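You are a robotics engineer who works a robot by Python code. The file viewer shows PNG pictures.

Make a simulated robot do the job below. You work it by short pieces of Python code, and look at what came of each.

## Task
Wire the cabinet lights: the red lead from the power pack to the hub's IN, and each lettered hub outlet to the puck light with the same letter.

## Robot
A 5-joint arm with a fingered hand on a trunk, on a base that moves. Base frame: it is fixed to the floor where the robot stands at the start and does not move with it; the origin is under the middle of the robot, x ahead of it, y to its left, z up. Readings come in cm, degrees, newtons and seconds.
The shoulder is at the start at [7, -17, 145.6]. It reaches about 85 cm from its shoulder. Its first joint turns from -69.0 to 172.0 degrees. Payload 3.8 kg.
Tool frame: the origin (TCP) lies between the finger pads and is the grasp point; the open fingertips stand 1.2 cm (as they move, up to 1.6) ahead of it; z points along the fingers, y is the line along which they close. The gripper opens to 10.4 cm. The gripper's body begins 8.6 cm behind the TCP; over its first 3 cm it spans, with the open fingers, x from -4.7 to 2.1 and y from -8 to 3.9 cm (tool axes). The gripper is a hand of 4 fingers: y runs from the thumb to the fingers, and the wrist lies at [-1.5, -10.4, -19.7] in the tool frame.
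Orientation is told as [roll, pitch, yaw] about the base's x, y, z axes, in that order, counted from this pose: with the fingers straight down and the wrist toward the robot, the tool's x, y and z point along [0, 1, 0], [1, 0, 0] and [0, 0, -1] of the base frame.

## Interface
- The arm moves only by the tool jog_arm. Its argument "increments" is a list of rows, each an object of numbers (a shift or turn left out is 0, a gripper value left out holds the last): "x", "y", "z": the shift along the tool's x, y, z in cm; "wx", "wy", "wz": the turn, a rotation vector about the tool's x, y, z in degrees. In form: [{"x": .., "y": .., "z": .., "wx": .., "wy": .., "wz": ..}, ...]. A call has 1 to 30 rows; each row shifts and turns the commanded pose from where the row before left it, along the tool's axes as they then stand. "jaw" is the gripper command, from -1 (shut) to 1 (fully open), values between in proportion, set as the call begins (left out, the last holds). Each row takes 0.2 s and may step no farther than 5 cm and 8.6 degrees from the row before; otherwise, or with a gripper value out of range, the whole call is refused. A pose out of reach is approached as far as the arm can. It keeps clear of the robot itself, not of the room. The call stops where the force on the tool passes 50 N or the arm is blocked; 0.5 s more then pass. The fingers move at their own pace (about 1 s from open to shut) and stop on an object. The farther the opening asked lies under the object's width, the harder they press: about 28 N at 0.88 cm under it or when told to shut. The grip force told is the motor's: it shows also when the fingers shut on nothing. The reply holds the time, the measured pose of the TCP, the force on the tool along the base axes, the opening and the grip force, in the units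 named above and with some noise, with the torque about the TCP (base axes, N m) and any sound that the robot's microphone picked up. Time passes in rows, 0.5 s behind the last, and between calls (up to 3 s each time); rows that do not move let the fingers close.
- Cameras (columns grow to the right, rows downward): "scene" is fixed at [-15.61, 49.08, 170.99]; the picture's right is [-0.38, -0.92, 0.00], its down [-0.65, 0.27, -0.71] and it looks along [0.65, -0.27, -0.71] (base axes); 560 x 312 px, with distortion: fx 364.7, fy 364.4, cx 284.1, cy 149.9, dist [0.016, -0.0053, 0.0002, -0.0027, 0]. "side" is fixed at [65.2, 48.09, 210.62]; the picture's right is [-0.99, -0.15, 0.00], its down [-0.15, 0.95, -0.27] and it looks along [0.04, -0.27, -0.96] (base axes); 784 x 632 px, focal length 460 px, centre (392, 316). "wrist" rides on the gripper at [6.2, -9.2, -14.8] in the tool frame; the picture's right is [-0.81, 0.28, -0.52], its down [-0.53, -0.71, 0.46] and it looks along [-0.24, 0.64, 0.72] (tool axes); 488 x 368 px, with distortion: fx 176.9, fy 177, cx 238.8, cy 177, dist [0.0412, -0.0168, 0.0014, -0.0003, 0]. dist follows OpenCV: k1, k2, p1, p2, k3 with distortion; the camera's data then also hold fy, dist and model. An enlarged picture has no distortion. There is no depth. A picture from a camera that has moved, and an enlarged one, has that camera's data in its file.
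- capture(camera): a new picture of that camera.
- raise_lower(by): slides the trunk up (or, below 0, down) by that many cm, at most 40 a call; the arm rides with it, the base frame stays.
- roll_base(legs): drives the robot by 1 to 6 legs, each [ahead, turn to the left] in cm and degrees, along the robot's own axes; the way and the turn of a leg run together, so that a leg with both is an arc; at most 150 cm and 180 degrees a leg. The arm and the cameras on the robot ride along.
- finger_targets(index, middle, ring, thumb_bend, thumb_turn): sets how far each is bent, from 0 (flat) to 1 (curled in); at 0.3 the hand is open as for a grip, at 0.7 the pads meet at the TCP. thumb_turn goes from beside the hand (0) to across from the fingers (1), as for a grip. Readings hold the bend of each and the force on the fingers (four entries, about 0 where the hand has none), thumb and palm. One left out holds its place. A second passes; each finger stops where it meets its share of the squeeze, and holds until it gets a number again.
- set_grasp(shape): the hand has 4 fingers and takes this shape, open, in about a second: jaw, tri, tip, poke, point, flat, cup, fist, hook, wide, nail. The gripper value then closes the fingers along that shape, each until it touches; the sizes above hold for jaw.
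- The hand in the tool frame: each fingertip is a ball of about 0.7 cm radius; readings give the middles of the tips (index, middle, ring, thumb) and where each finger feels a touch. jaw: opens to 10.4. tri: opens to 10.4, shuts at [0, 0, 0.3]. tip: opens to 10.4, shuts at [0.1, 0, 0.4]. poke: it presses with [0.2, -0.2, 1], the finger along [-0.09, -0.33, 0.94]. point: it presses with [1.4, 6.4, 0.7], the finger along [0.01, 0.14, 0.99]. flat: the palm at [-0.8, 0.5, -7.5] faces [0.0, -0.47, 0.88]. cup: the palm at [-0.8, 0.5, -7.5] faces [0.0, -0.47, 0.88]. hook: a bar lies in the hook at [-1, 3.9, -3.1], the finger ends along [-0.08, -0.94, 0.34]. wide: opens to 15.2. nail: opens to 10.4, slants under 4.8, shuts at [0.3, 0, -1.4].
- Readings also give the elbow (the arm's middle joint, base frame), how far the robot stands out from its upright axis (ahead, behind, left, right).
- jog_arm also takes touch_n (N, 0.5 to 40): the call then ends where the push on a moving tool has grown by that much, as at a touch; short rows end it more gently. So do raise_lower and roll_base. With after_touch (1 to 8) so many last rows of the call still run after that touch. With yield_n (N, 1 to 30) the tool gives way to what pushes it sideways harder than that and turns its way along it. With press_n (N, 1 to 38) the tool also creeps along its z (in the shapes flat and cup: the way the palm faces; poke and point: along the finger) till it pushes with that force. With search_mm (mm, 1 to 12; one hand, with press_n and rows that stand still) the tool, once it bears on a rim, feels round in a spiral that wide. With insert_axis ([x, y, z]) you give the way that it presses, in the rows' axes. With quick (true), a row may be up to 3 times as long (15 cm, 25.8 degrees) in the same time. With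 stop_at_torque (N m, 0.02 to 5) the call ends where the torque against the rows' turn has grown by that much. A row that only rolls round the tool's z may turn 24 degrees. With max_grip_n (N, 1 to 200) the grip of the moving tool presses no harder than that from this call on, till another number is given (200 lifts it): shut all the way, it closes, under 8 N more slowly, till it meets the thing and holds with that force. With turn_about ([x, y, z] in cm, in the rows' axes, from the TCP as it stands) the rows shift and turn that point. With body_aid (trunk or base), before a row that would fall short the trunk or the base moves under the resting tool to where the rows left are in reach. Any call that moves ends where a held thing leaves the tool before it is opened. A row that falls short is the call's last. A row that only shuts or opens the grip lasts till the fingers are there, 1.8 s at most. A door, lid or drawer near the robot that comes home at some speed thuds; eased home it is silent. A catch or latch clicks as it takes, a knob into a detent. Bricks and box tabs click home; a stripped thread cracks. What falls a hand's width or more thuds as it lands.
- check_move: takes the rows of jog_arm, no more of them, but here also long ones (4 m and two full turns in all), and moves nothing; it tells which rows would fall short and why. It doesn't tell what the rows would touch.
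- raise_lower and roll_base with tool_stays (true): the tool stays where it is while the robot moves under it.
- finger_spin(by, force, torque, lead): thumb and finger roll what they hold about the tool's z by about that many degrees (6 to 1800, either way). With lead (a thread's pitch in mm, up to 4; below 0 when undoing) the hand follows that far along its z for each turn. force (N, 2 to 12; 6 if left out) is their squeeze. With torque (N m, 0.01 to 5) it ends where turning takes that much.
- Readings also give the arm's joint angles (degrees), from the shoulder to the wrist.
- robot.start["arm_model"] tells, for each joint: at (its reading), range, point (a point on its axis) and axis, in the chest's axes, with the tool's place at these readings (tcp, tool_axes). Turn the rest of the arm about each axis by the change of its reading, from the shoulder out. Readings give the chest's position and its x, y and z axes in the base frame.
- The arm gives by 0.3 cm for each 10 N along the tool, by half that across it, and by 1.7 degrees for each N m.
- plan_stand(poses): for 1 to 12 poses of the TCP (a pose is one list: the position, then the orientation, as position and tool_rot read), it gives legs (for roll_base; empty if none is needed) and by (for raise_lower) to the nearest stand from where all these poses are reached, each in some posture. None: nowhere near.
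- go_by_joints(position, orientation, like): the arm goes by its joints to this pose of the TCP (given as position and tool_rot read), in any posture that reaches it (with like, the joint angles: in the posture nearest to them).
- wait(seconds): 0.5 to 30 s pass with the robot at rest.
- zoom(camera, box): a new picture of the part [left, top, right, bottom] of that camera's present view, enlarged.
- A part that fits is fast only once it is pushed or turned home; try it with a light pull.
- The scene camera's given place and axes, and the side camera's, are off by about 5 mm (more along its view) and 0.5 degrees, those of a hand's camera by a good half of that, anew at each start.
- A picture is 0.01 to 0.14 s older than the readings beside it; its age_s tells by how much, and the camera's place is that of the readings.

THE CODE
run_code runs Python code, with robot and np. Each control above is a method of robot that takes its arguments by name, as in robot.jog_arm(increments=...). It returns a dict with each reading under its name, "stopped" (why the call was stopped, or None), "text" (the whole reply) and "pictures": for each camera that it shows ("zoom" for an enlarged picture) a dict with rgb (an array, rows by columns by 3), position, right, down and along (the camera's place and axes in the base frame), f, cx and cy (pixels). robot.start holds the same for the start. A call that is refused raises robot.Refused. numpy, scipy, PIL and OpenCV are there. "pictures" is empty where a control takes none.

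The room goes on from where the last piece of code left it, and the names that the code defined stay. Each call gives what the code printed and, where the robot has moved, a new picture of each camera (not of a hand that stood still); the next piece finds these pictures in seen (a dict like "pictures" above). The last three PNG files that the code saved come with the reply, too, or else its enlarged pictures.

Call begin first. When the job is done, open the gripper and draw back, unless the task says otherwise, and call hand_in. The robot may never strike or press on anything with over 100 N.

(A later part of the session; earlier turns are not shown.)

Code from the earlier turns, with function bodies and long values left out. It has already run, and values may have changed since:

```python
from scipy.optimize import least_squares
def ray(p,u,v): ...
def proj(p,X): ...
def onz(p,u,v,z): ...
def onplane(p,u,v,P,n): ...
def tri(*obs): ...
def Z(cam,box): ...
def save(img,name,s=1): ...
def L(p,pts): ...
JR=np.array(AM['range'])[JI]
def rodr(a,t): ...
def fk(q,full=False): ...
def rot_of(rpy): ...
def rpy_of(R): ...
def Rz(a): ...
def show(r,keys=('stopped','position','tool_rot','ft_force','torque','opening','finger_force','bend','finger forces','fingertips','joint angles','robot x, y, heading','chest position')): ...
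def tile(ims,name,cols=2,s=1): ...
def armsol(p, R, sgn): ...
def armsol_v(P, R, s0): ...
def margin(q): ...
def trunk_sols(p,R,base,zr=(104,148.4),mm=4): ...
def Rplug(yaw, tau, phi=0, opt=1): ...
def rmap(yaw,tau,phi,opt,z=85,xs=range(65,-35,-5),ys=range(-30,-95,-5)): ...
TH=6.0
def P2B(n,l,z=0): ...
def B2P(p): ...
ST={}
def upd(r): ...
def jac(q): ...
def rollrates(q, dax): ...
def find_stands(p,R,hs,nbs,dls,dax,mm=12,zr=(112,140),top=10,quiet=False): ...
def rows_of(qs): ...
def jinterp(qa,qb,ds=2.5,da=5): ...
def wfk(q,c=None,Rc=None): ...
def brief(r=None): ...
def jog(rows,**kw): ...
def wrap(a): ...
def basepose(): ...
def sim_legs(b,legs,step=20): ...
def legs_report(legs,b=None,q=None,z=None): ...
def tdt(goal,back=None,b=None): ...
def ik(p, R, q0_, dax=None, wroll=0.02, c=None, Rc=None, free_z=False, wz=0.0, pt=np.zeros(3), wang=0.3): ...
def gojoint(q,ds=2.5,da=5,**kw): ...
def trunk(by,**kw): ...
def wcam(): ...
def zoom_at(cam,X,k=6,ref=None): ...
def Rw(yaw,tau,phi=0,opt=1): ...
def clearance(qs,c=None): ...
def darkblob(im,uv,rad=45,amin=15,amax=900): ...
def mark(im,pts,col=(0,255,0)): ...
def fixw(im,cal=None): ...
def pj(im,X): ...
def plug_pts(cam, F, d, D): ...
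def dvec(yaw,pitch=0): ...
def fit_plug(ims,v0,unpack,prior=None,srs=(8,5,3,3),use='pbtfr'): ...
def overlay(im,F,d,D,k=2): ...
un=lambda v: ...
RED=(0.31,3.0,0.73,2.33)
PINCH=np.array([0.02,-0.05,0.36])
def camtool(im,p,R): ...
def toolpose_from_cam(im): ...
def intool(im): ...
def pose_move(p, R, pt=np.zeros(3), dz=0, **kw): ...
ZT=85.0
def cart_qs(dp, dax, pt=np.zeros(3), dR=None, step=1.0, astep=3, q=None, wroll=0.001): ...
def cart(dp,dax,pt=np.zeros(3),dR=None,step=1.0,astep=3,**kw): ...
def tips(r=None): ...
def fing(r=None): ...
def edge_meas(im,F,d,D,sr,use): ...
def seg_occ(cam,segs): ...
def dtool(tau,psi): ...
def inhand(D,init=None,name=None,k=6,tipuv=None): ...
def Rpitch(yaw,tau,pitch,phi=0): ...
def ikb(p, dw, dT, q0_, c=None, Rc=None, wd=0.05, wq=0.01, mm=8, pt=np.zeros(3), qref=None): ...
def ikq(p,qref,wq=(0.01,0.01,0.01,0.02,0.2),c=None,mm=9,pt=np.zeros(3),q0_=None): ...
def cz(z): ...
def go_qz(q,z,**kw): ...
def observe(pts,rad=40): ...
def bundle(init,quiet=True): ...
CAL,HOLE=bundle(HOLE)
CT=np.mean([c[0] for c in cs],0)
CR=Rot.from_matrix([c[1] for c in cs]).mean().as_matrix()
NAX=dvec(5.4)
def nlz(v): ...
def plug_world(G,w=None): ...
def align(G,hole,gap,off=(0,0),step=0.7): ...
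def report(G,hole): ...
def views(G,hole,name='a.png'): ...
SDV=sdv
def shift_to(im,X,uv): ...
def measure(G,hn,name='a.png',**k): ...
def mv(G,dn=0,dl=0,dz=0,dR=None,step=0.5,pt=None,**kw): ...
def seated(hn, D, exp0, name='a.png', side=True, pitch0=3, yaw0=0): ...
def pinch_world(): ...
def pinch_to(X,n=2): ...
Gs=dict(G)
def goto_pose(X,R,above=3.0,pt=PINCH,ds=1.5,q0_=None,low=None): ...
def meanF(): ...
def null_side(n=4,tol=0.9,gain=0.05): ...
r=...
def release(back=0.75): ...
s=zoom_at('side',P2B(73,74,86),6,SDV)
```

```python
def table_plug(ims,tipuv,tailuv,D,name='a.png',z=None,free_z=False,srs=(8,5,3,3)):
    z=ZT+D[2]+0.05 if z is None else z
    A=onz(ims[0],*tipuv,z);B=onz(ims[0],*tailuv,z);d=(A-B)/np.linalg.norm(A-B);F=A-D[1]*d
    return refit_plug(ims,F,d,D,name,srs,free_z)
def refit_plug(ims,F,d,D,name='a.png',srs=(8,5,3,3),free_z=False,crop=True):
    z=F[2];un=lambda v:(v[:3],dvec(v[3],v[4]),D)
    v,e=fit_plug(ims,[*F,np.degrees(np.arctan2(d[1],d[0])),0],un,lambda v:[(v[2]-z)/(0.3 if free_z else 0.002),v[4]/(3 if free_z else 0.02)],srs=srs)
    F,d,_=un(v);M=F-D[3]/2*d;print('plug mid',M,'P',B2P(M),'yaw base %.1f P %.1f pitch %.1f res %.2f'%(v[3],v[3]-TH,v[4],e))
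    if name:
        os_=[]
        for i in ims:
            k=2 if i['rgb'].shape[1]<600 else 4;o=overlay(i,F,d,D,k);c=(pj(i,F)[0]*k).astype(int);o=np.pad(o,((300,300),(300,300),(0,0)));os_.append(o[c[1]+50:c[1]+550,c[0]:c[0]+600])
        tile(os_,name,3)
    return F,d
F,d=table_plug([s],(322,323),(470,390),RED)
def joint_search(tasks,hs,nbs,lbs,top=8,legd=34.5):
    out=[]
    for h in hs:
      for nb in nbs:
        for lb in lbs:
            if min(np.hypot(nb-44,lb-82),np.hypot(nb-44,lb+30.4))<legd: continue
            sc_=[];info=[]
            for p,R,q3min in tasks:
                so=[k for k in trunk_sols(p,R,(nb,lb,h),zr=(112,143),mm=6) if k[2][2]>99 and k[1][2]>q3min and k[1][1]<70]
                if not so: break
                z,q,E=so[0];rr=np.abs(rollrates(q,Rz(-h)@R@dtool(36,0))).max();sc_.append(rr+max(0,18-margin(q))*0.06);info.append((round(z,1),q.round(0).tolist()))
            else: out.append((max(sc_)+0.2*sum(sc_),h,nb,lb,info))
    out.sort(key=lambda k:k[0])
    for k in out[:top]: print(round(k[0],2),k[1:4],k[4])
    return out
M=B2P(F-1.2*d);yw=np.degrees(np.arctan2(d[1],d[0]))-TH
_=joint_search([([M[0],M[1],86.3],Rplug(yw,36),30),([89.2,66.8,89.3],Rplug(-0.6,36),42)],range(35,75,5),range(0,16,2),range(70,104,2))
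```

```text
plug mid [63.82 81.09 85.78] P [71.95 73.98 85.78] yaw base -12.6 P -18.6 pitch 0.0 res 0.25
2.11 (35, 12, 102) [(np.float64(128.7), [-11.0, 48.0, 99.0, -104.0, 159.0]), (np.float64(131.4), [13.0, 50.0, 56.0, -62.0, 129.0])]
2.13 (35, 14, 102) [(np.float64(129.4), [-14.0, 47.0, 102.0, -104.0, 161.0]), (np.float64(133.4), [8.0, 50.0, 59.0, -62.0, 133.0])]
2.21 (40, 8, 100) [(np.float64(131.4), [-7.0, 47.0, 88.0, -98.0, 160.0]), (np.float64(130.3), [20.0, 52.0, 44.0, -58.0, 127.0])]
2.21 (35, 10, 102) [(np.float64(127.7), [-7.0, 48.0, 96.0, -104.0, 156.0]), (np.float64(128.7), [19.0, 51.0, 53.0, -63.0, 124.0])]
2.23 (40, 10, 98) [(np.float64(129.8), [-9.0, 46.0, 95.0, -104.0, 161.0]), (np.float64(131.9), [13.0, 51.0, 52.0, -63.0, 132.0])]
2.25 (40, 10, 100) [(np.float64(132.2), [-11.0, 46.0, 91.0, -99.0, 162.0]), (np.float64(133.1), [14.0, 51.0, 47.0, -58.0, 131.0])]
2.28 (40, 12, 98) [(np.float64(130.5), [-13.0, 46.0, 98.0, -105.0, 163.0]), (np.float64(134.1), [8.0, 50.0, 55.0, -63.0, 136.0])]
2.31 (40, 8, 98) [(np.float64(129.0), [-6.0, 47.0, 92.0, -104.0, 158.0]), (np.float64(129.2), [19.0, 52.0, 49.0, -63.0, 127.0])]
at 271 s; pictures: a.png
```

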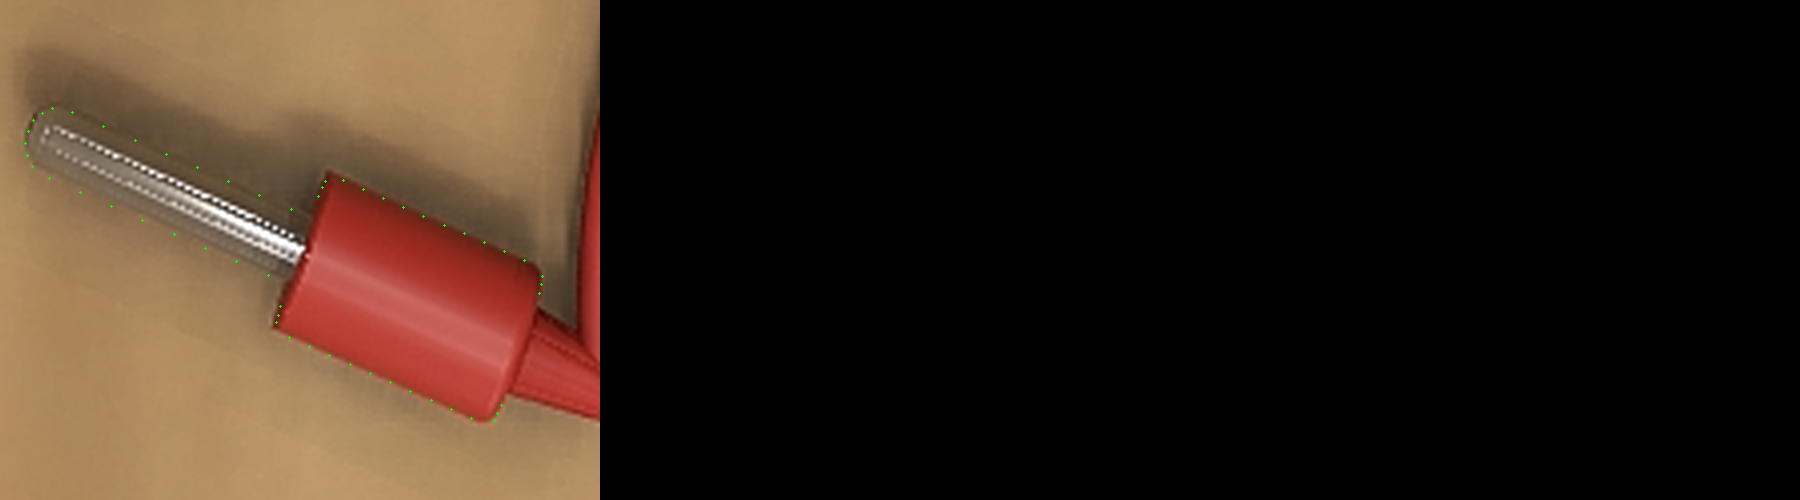

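```python
r=trunk(147-ST['c'][2])
def look_q(tp,pos,q0_):
    def f(q):
        p,R=wfk(q);c=p+R@CT;a=R@CR[:,2];t=(tp-c)/np.linalg.norm(tp-c)
        return np.r_[(a-t)*40,(p-pos)*0.3,(q-q0_)*0.01]
    return least_squares(f,q0_,bounds=(JR[:,0]+8,JR[:,1]-8)).x
ql=look_q(P2B(25,140,20),P2B(62,85,118),np.array([10,70,110,30,60.]));p,R=wfk(ql);print(ql,B2P(p),B2P(R@CR[:,2]))
qs=jinterp(ST['q'],ql);print(clearance(qs));print(np.array([B2P(wfk(q)[0]) for q in qs[::4]]))
```

```text
[-50.94 139.    95.89  45.01  74.42] [ 61.78  82.95 118.16] [-0.28  0.47 -0.83]
[ 99.11 102.47 116.68]
[[ 85.14  48.91 103.42]
 [ 89.87  50.05 107.93]
 [ 93.42  52.68 112.4 ]
 [ 95.59  56.59 116.38]
 [ 96.26  61.4  119.55]
 [ 95.42  66.64 121.69]
 [ 93.13  71.83 122.76]
 [ 89.55  76.49 122.82]
 [ 84.91  80.24 122.12]
 [ 79.49  82.81 120.95]
 [ 73.61  84.07 119.67]
 [ 67.6   84.06 118.63]
 [ 61.78  82.95 118.16]]
at 273 s; pictures: scene, wrist, side
```

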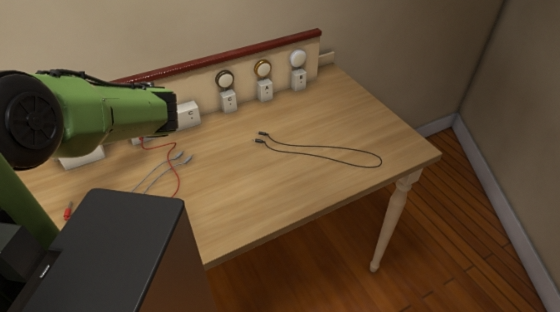

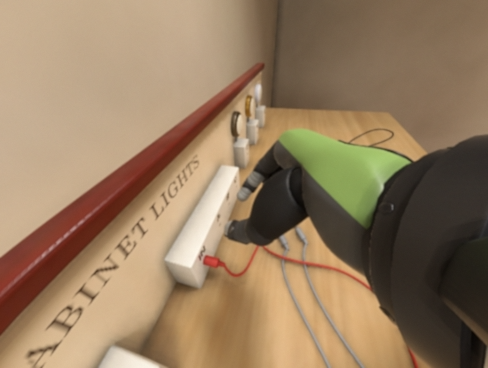

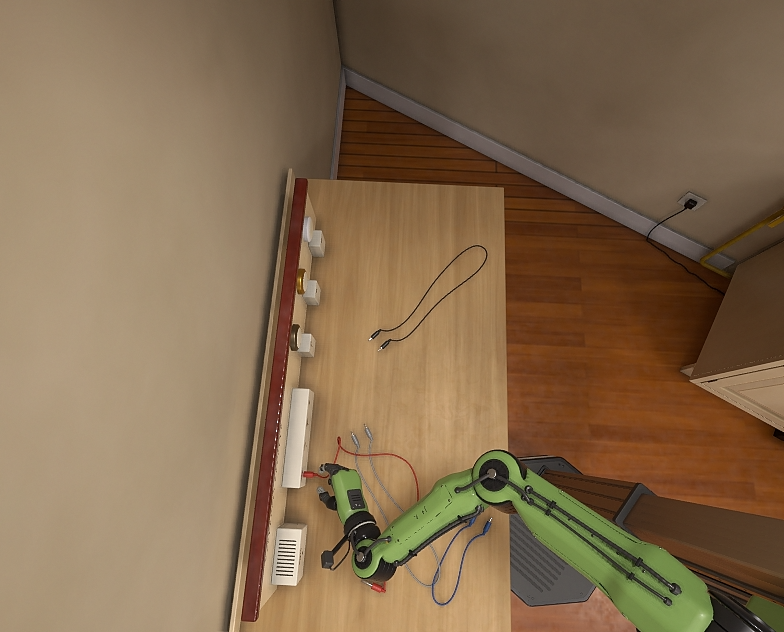

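```python
qsave=ST['q'].copy()
r=upd(robot.roll_base(legs=[[-25,0]]));brief()
ql=np.array([-30,135,95,45,60.]);qs=jinterp(ST['q'],ql);print(clearance(qs));p,R=wfk(ql);print(B2P(p),B2P(R@CR[:,2]))
r=gojoint(ql);brief()
w=wcam();save(w,'a.png',2.5)
```

```text
stop: None | P [ 70.06  29.75 103.33] | q [ -8.9  53.8  76.2 -85.6 153.4] | F [-0.7, 0.1, 0.4] T [-0.04, 0.03, -0.01] | open 2.39 grip 0.0 | base [ -3.98  48.21 146.76] 52.4
[ 85.47 102.44 116.64]
[ 53.13  69.53 132.27] [-0.16  0.75 -0.64]
stop: None | P [ 52.87  69.51 132.29] | q [-30.  135.   95.3  44.7  59.8] | F [0.4, -0.7, 0.5] T [0.0, 0.02, 0.01] | open 2.39 grip 0.1 | base [ -4.18  47.96 146.85] 52.4
at 285 s; pictures: scene, wrist, side, a.png
```

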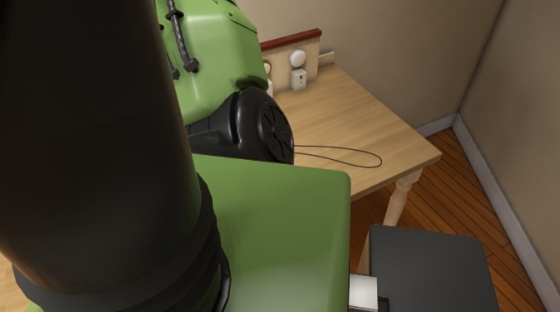

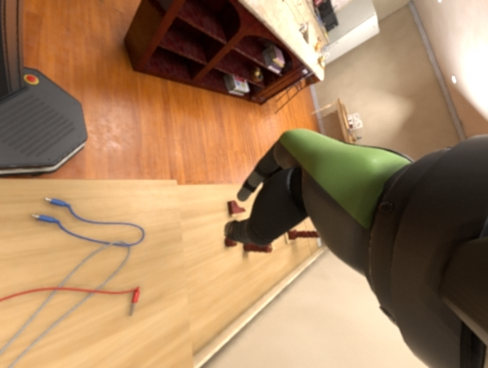

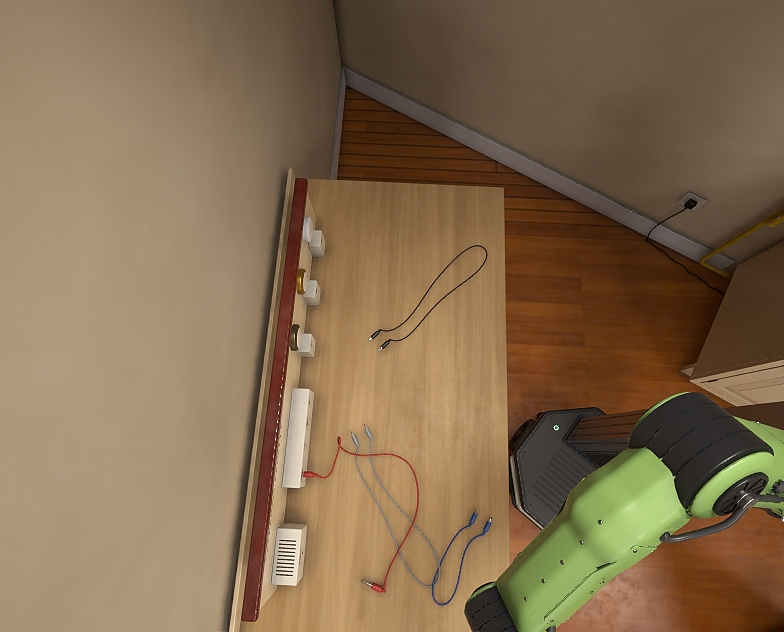

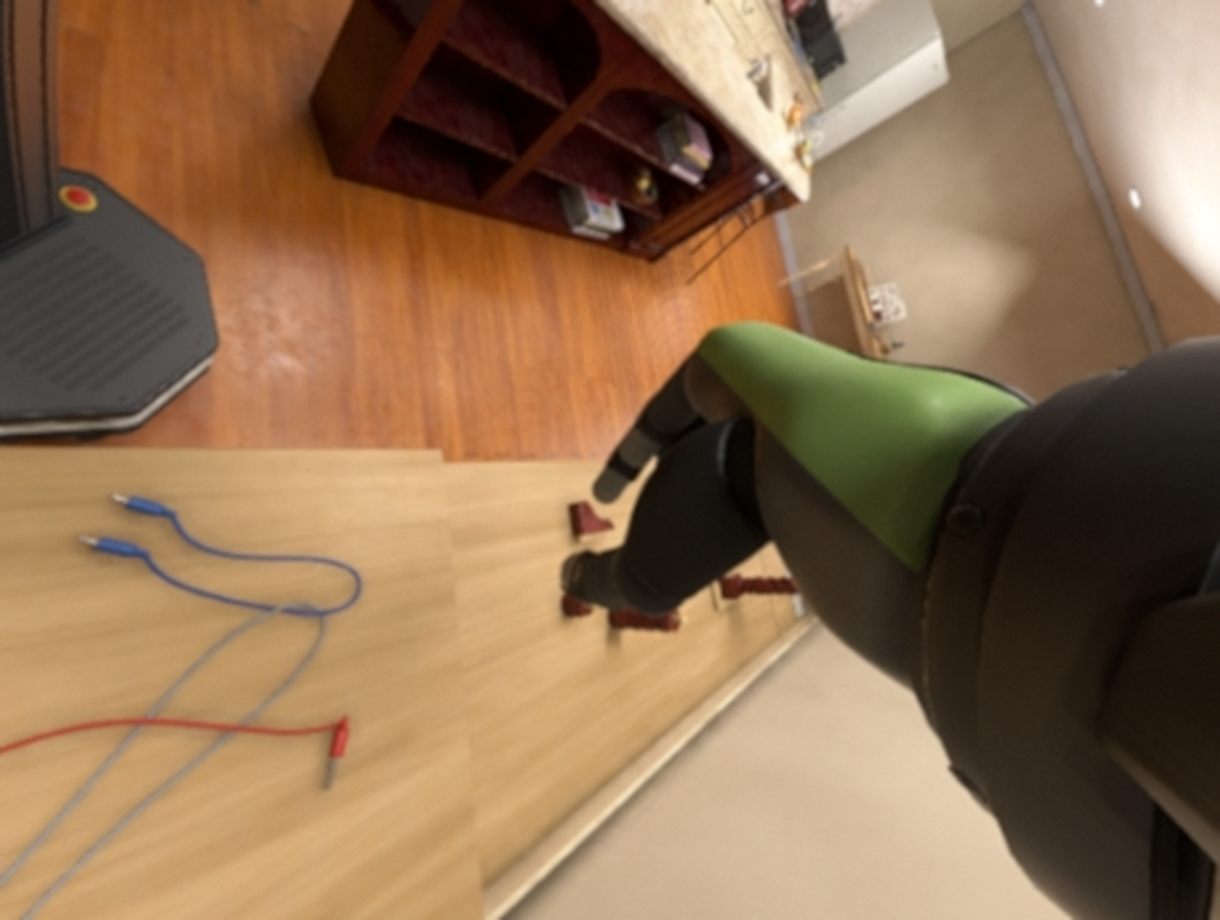

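```python
wf=fixw(w)
for uv in [(312,100),(335,178),(655,260),(690,283)]: print('floor',B2P(onz(wf,uv[0]/2.5,uv[1]/2.5,0)))
for z in (85,):print('table corner',B2P(onz(wf,441/2.5,450/2.5,z)))
for z in (75,70):
    print(z,[B2P(onz(wf,u/2.5,v/2.5,z)).round(0) for u,v in [(445,461),(595,462),(572,520),(563,605),(612,620),(725,587)]])
for uv in [(605,5),(805,200)]: print('island top',B2P(onz(wf,uv[0]/2.5,uv[1]/2.5,92)))
r=gojoint(np.array([-9,54,80,-88,153.]));brief()
```

```text
floor [-103.02  105.82    0.  ]
floor [-75.47 111.     0.  ]
floor [-118.86  320.49    0.  ]
floor [-115.76  368.94    0.  ]
table corner [39.33 90.01 85.  ]
75 [array([39., 96., 75.]), array([ 40., 135.,  75.]), array([ 53., 125.,  75.]), array([ 69., 119.,  75.]), array([ 76., 132.,  75.]), array([ 81., 186.,  75.])]
70 [array([38., 99., 70.]), array([ 39., 141.,  70.]), array([ 53., 130.,  70.]), array([ 70., 123.,  70.]), array([ 77., 138.,  70.]), array([ 83., 195.,  70.])]
island top [-89.75 152.56  92.  ]
island top [-125.83  362.32   92.  ]
stop: None | P [ 69.74  31.15 104.46] | q [ -9.3  54.2  80.  -87.9 153.2] | F [-0.6, 0.0, 0.1] T [-0.01, -0.01, 0.01] | open 2.39 grip 0.1 | base [ -4.19  48.01 146.59] 52.4
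at 296 s; pictures: scene, wrist, side
```

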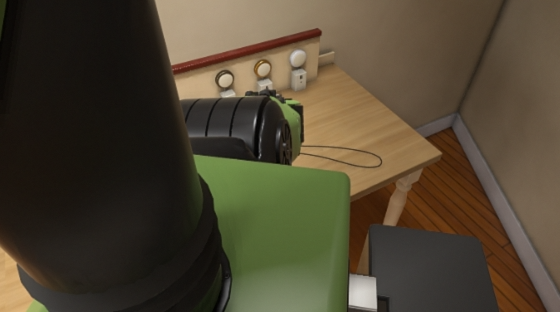

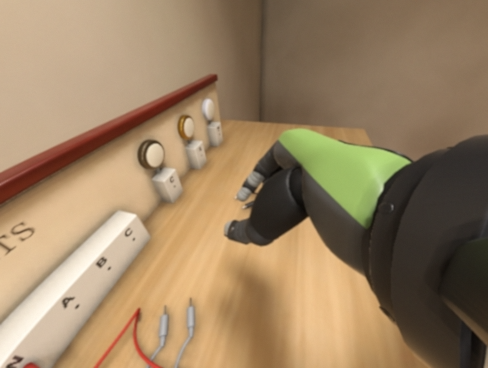

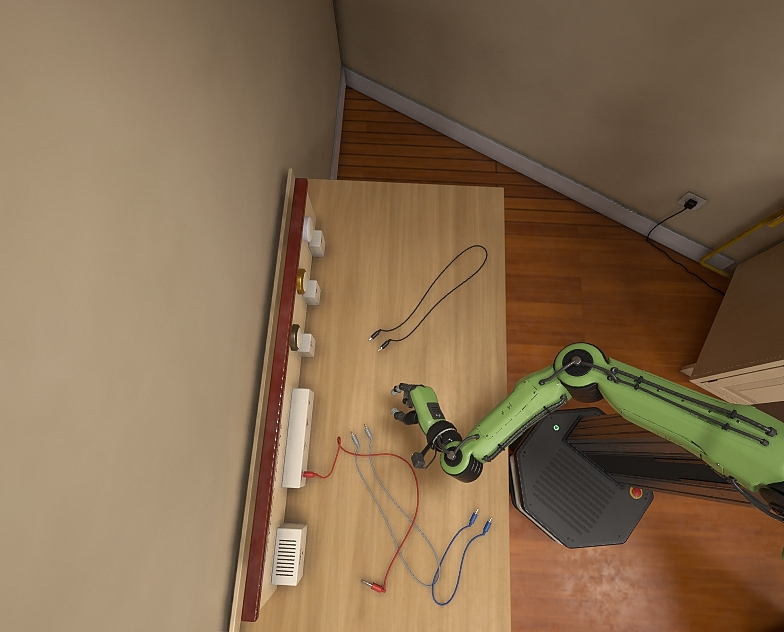

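```python
b=basepose();l1=[[-15.,0.]];b1=sim_legs(b,l1)[-1]
legs=l1+tdt((9.5,98,40),b=b1);print(legs);legs_report(legs)
r=upd(robot.roll_base(legs=legs));brief()
M=F-1.3*d;yw=np.degrees(np.arctan2(d[1],d[0]))
th=observe({'OUT':HOLE['OUT']})
zf=goto_pose(M+[0,0,0.25]-3.0*d+2.5*np.cross([0,0,1],d),Rplug(yw,36),above=4.5)
w=wcam();i1=fixw(zoom_at('wrist',F,6,w));th+=observe({'OUT':HOLE['OUT']})
F,d=refit_plug([i1],F,d,RED,srs=(16,10,6,4,3))
tile(th,'b.png',3)
```

```text
[[-15.0, 0.0], [0.0, 17.318321623709778], [65.9577069874065, 0.0], [0.0, -29.73746979740841]]
end [ 9.5 98.  40. ] hand max n 90.1 hand l range 19.0 104.0 n min 61.0 hand z 103.4 column max n 19.6 leg dist 37.9 base n min -13.0
stop: None | P [ 77.72  64.81 104.49] | q [ -9.4  54.2  80.3 -88.1 153.3] | F [0.2, 0.1, -0.4] T [0.05, -0.03, 0.03] | open 2.39 grip 0.0 | base [  9.36  96.92 146.73] 40.2
Traceback (most recent call last):
  File "code71", line 7, in <module>
    zf=goto_pose(M+[0,0,0.25]-3.0*d+2.5*np.cross([0,0,1],d),Rplug(yw,36),above=4.5)
  File "code57", line 3, in goto_pose
    v,e=ik(X,R,ST['q'] if q0_ is None else q0_,free_z=True,pt=pt);assert e<0.02 and margin(v[:5])>3,(v,e)
                                                                         ^^^^^^^^^^^^^^^^^^^^^^^^^^
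AssertionError: (array([  -6.14,   46.71,  107.69, -119.28,  158.86,  -22.84]), np.float64(4.263256414560601e-14))
at 303 s; pictures: scene, wrist, side, 445_zoom.png
```

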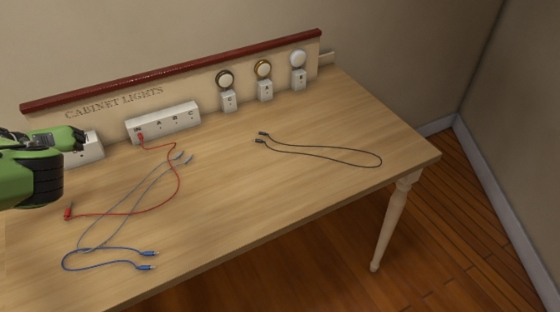

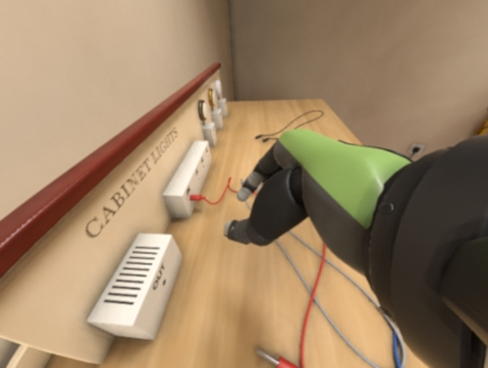

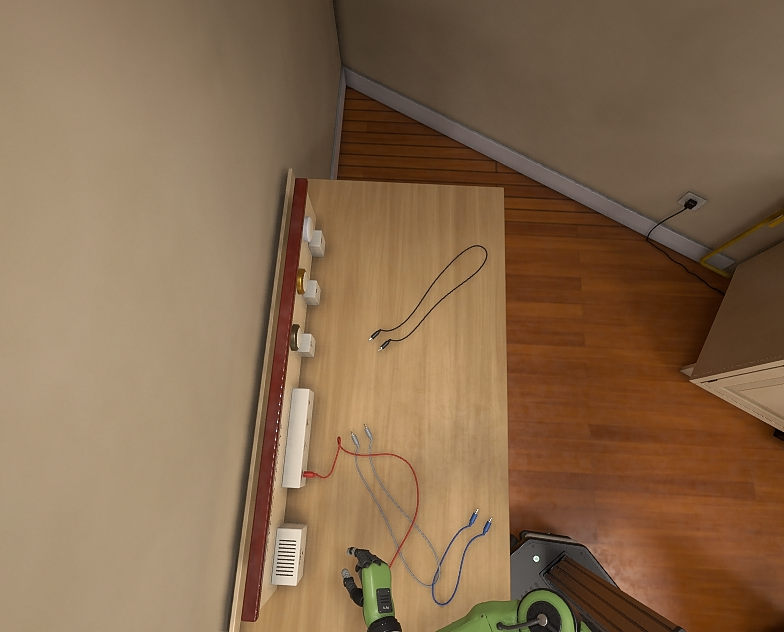

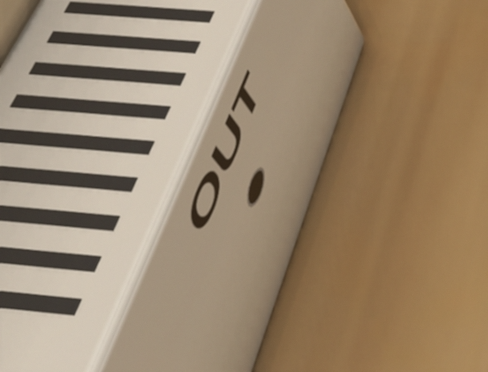

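```python
zf=goto_pose(M+[0,0,0.25],Rplug(yw,36),above=13)
w=wcam();i1=fixw(zoom_at('wrist',F,6,w));th+=observe({'OUT':HOLE['OUT']})
F,d=refit_plug([i1],F,d,RED,srs=(16,10,6,4,3))
r=trunk(-10);brief()
th+=observe({'OUT':HOLE['OUT']})
tile(th,'b.png',3)
w=wcam();i2=fixw(zoom_at('wrist',F,5,w));save(overlay(i2,F,d,RED),'c.png')
```

```text
plan q [  -7.8   46.5   96.7 -107.2  160.1] trunk 128.6 via 146.7 clearance [ 82.78 103.19 117.71]
stop: None | P [71.38 73.94 99.27] | q [  -8.3   46.6   97.2 -107.2  160.3] | F [-0.6, -0.2, 0.6] T [0.01, -0.01, -0.01] | open 2.39 grip 0.1 | base [  9.26  96.82 141.51] 40.3
plug mid [63.96 81.17 85.78] P [72.1  74.04 85.78] yaw base -13.9 P -19.9 pitch -0.0 res 0.25
stop: None | P [71.47 73.93 89.37] | q [  -8.2   46.6   97.  -107.1  160.2] | F [0.3, 0.3, 0.4] T [-0.01, 0.01, -0.02] | open 2.39 grip 0.0 | base [  9.21  96.82 131.62] 40.3
at 311 s; pictures: scene, wrist, side, a.png, b.png, c.png
```

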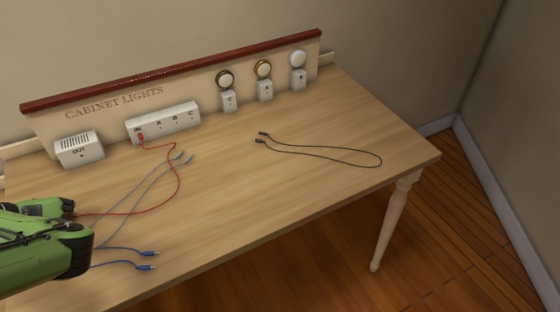

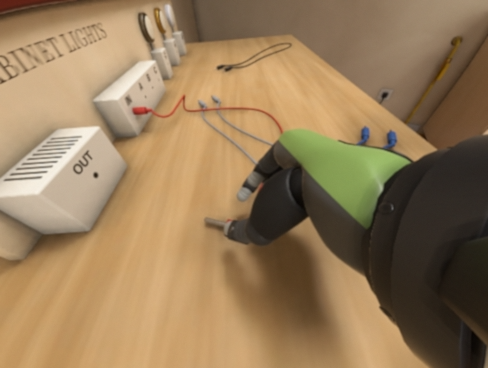

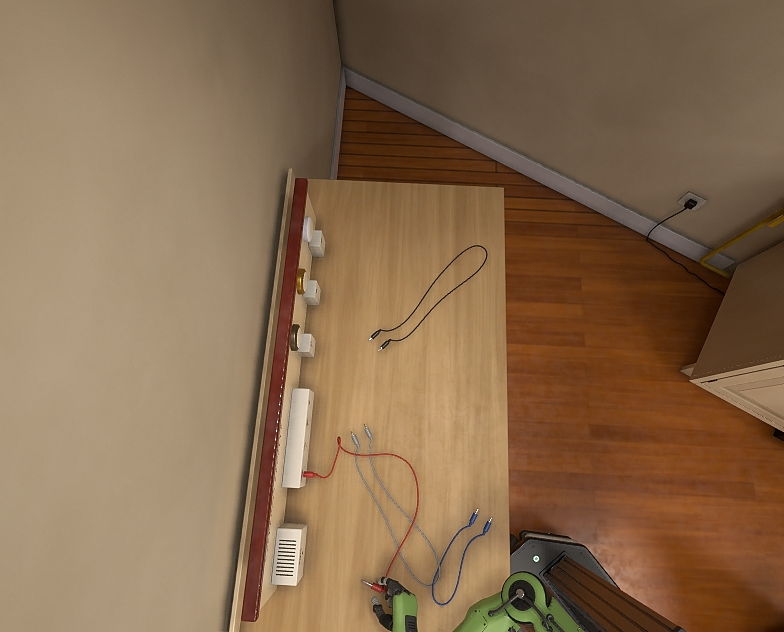

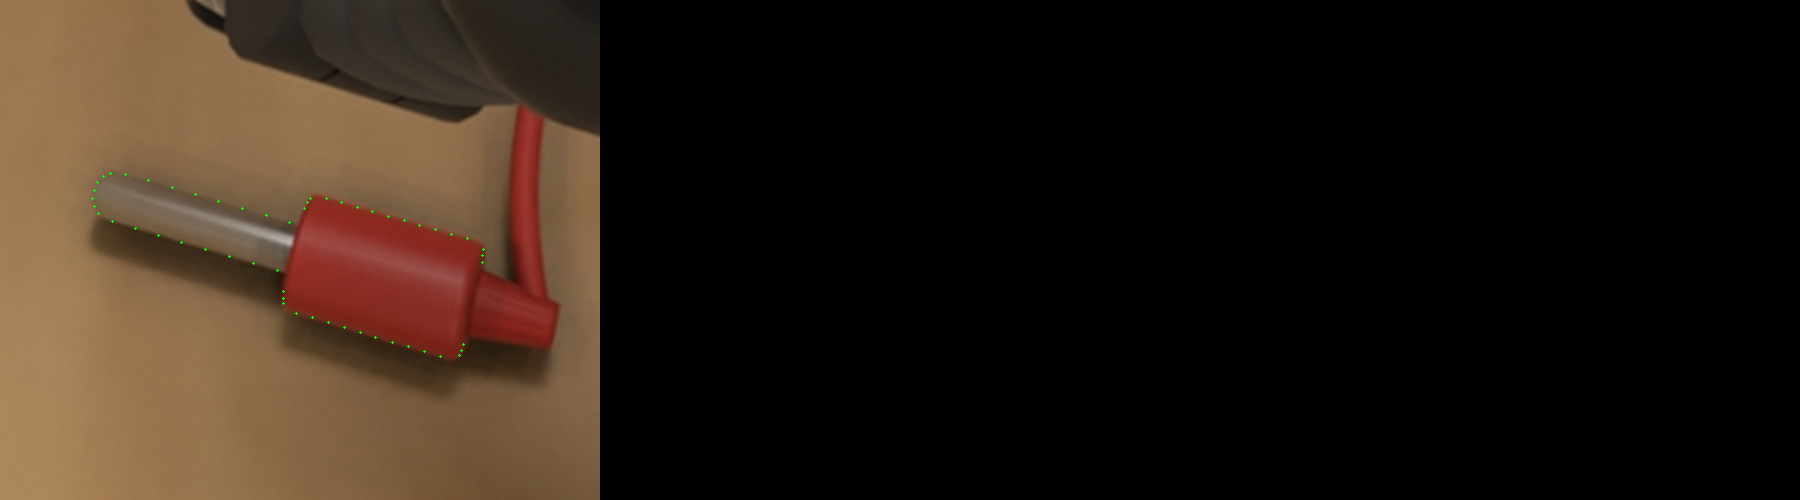

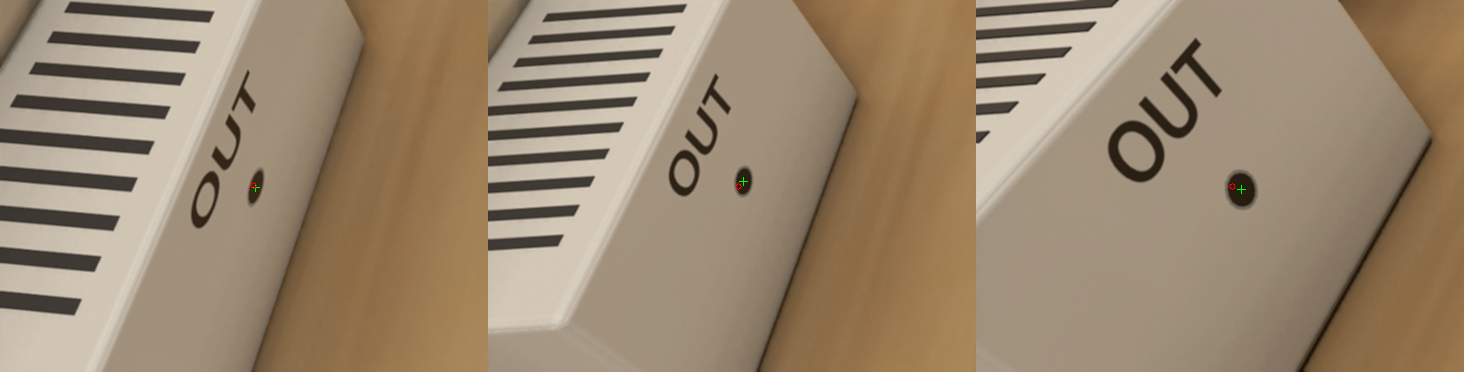

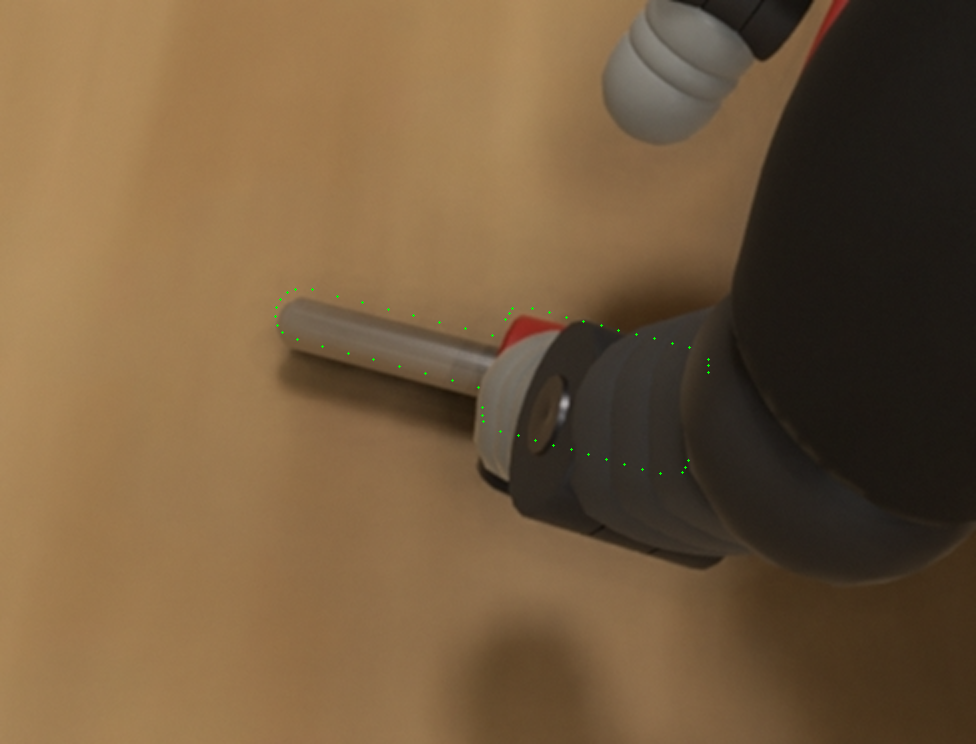

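```python
CAL_,HOLE=bundle(HOLE);print(HOLE['OUT'],CAL_,CAL)
def tip_dir(tau=36): return toolpose_from_cam(wcam())[1]@dtool(tau,0)
def turn_to(d,X,tau=36):
    dd=tip_dir(tau);cart(X-pinch_world(),wfk(ST['q'])[1]@dtool(tau,0),pt=PINCH,dR=np.degrees(np.cross(dd,d)))
def descend(F,d,D,back=1.25,tau=36,name='a.png'):
    X=F-back*d;X[2]=ZT+2.3
    dz=X[2]-pinch_world()[2]
    if abs(dz)>0.3: trunk(dz,touch_n=3)
    X[2]=pinch_world()[2];turn_to(d,X,tau)
    e=X-pinch_world();e[2]=0
    if np.linalg.norm(e)>0.12: cart(e,d,pt=PINCH)
    r=trunk(-2.0,touch_n=2);print('touch:',r['stopped'],'tips z',tips()[:,2],r.get('touch'))
    w=wcam();i=fixw(zoom_at('wrist',F,6,w));p,R=toolpose_from_cam(w);tt=np.array(r['fingertips'][3]);W=lambda x:p+R@x
    i['occ']=seg_occ(i['position'],[(W(tt),W(tt+np.array([0,-0.8,-1.5])),1.0),(W(np.array([0,-3.5,-5.])),W(np.array([0,-3.5,-9.])),2.1)])
    F2,d2=refit_plug([i],F,d,D,None,srs=(12,8,5,3));save(overlay(i,F2,d2,D),name)
    e=(p+R@PINCH)-F2;sv=np.cross([0,0,1],d2);dt=R@dtool(tau,0)
    print('pinch behind front %.2f, left %.2f, above axis %.2f, yaw err %.1f, roll %.1f'%(-e@d2,e@sv,e[2],np.degrees(dt@sv),np.degrees(-R[2,1])))
    return F2,d2
F,d=descend(F,d,RED)
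```

```text
rms px 1.7146975051602875 cal [-0.07  0.22 -0.22  0.26 -0.1   0.3  89.07]
[82.72 75.9  89.07] [-0.07  0.22 -0.22  0.26 -0.1   0.3 ] [-0.17  0.19 -0.24  0.24  0.1   0.38]
touch: the force on the tool changed by as much as was asked; the commanded pose is now the measured one tips z [85.87 85.99] [[-0.56, 2.16, 1.22], None, None, None]
plug mid [64.02 81.29 85.78] P [72.17 74.15 85.78] yaw base -13.7 P -19.7 pitch 0.0 res 0.28
pinch behind front 1.18, left -0.16, above axis 0.20, yaw err -0.6, roll 0.5
at 314 s; pictures: scene, wrist, side, a.png
```

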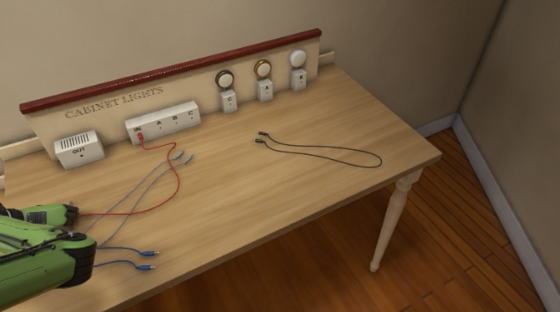

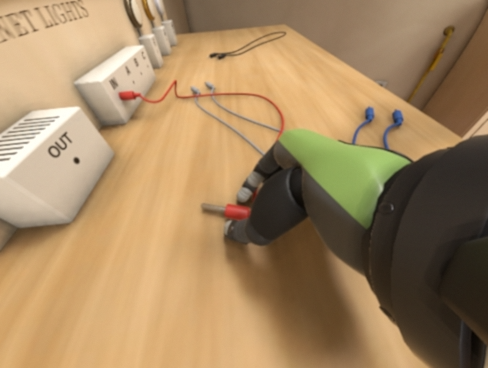

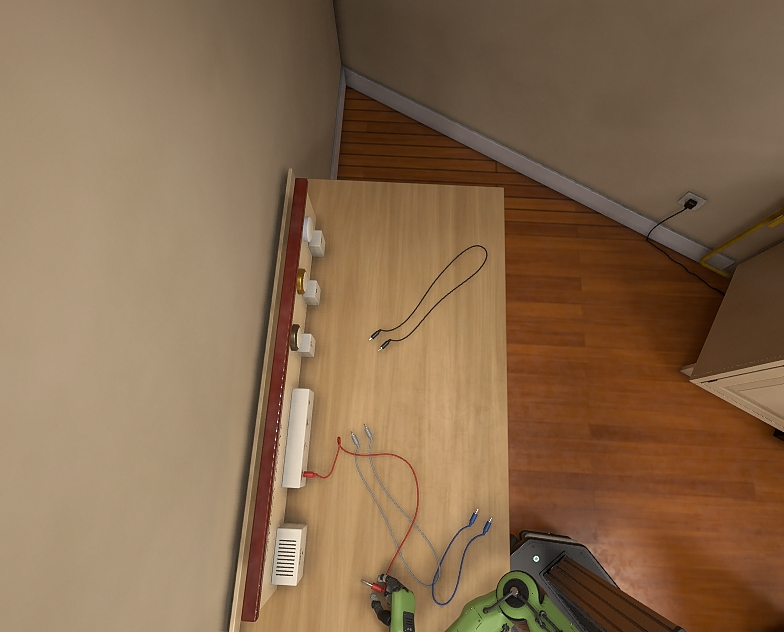

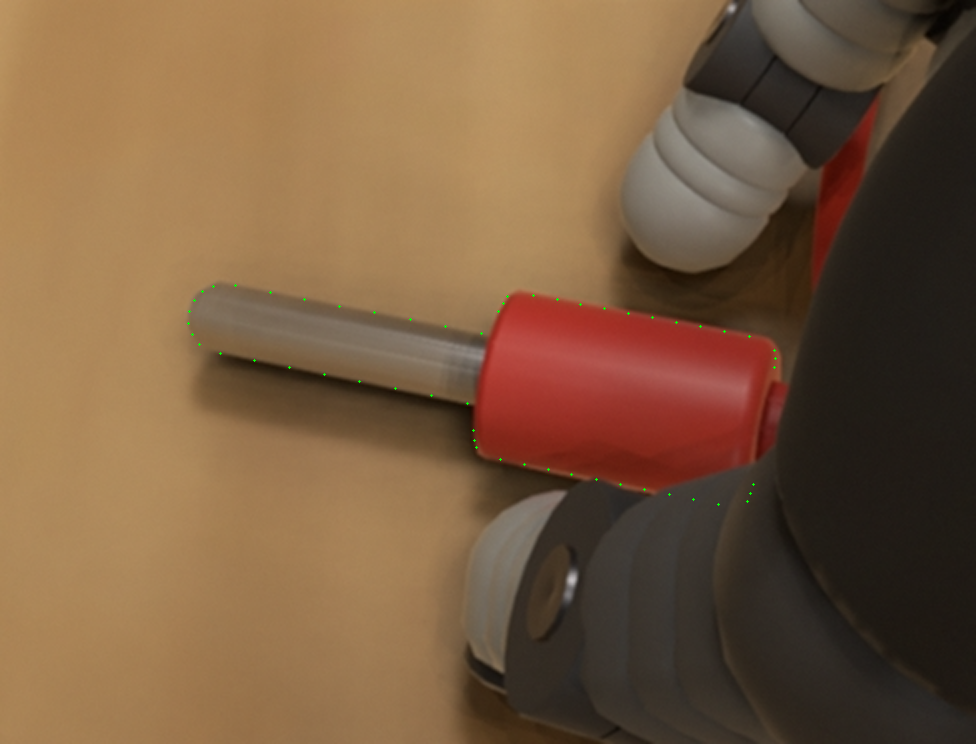

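```python
r=cart([0,0,-0.12]+0.08*np.cross([0,0,1],d),d,pt=PINCH);print(meanF())
r=jog([{}]*7,jaw=-1,max_grip_n=14);brief();fing();print(tips())
r=trunk(3.3);brief();fing()
G=inhand(RED,name='a.png')
```

```text
(array([0.4 , 0.06, 1.77]), array([-0.01, -0.02,  0.03]))
stop: None | P [71.65 74.1  86.29] | q [  -5.9   45.7   95.1 -108.2  159.8] | F [0.1, 0.2, 2.1] T [-0.02, -0.05, 0.02] | open 1.01 grip 10.2 | base [  9.22  96.87 128.62] 40.3
   grip 10.2 open 1.01 ff [6.2, 0.0, 0.1, 0.1, 7.0, 0.0] tips [0.06, 1.24, 0.32] [0.04, -1.27, 0.26] touch [[0.0, 0.68, 0.38], None, None, [0.0, -0.82, 0.56]]
[[63.43 79.92 86.06]
 [64.   82.37 86.11]]
stop: None | P [71.68 74.03 89.49] | q [  -6.    45.7   95.2 -108.3  159.9] | F [-0.3, -0.1, 0.0] T [-0.01, 0.01, 0.03] | open 1.26 grip 7.4 | base [  9.3   96.78 131.77] 40.3
   grip 7.4 open 1.26 ff [5.4, 0.0, 0.0, 0.0, 5.5, 0.0] tips [0.06, 1.24, 0.32] [0.04, -1.27, 0.26] touch [[0.15, 0.77, 0.41], None, None, [0.08, -0.77, 0.39]]
in hand: F [ 0.96 -0.1   1.2 ] tau 34.5 psi -2.6 tip [ 3.43 -0.24  2.9 ] res 0.27 pinch behind front 1.27 off axis [ 0.14  0.09 -0.19]
at 319 s; pictures: scene, wrist, side, a.png
```

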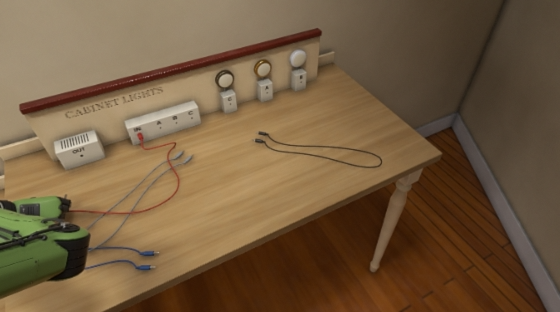

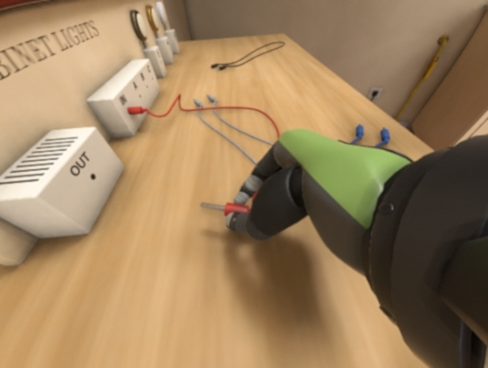

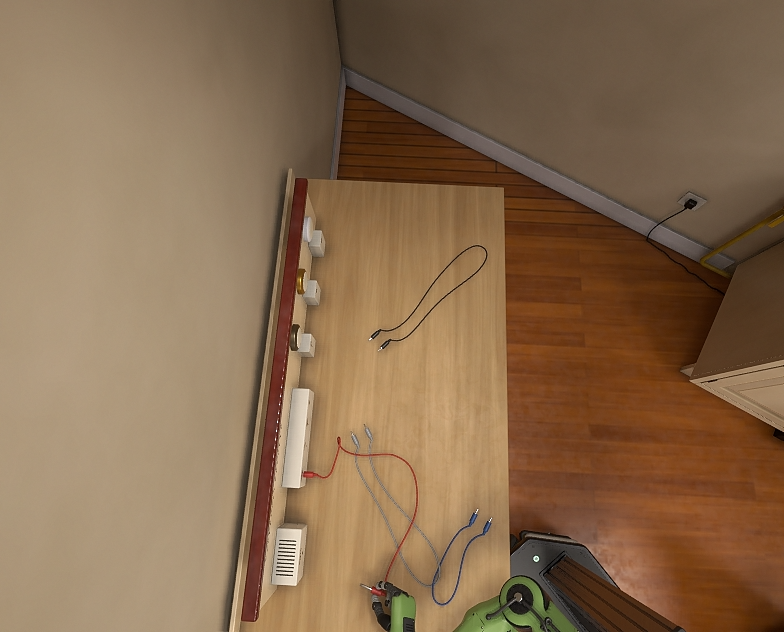

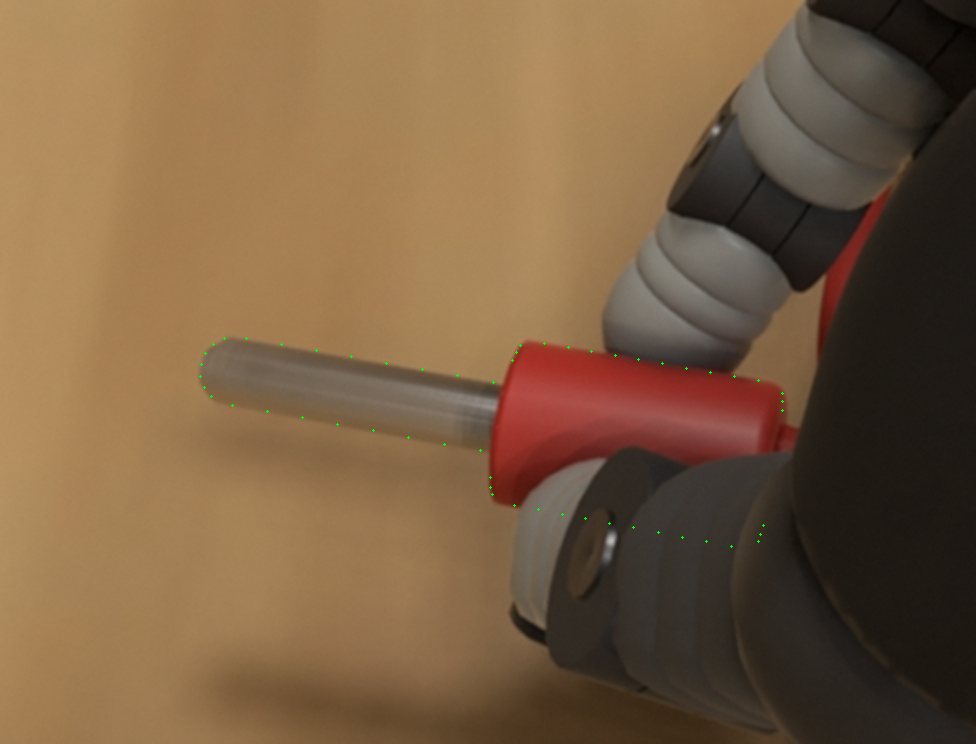

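```python
e=align(G,HOLE['OUT'],3.0,step=1.5)
e=align(G,HOLE['OUT'],0.7);brief()
G=measure(G,'OUT');fing()
qs=cart_qs(4.3*NAX,wfk(ST['q'])[1]@G['d'],G['tip']);print(qs[-1])
```

```text
tip-hole (n,l,z) [-2.76 -0.25  0.01] yaw -0.3 pitch -0.0 roll -5 F [ 0.75  0.53 -0.4 ] stop None
tip-hole (n,l,z) [-0.78  0.05  0.21] yaw 0.7 pitch 0.3 roll -3 F [-0.05  0.51  0.7 ] stop None
stop: None | P [84.82 66.89 89.68] | q [  4.1  52.1  66.6 -74.7 137.9] | F [-0.1, 0.5, 0.7] T [0.0, -0.03, 0.0] | open 1.24 grip 6.3 | base [  9.26  96.78 131.77] 40.3
measured tip-hole [-0.83 -0.15  0.29] front-hole [-3.82 -0.01  0.24] yaw -2.8 pitch 0.9 res 0.24 | in hand F [ 0.95 -0.07  1.14] tau 34.2 psi 0.9 | hole seen True [ 2.32 -1.6 ]
   grip 6.3 open 1.24 ff [5.2, 0.0, 0.0, 0.0, 5.2, 0.0] tips [0.06, 1.24, 0.32] [0.19, -1.34, 0.36] touch [[0.17, 0.67, 0.43], None, None, [0.18, -0.77, 0.4]]
[ 16.44  50.15  51.13 -64.94 131.58]
at 323 s; pictures: scene, wrist, side, a.png
```

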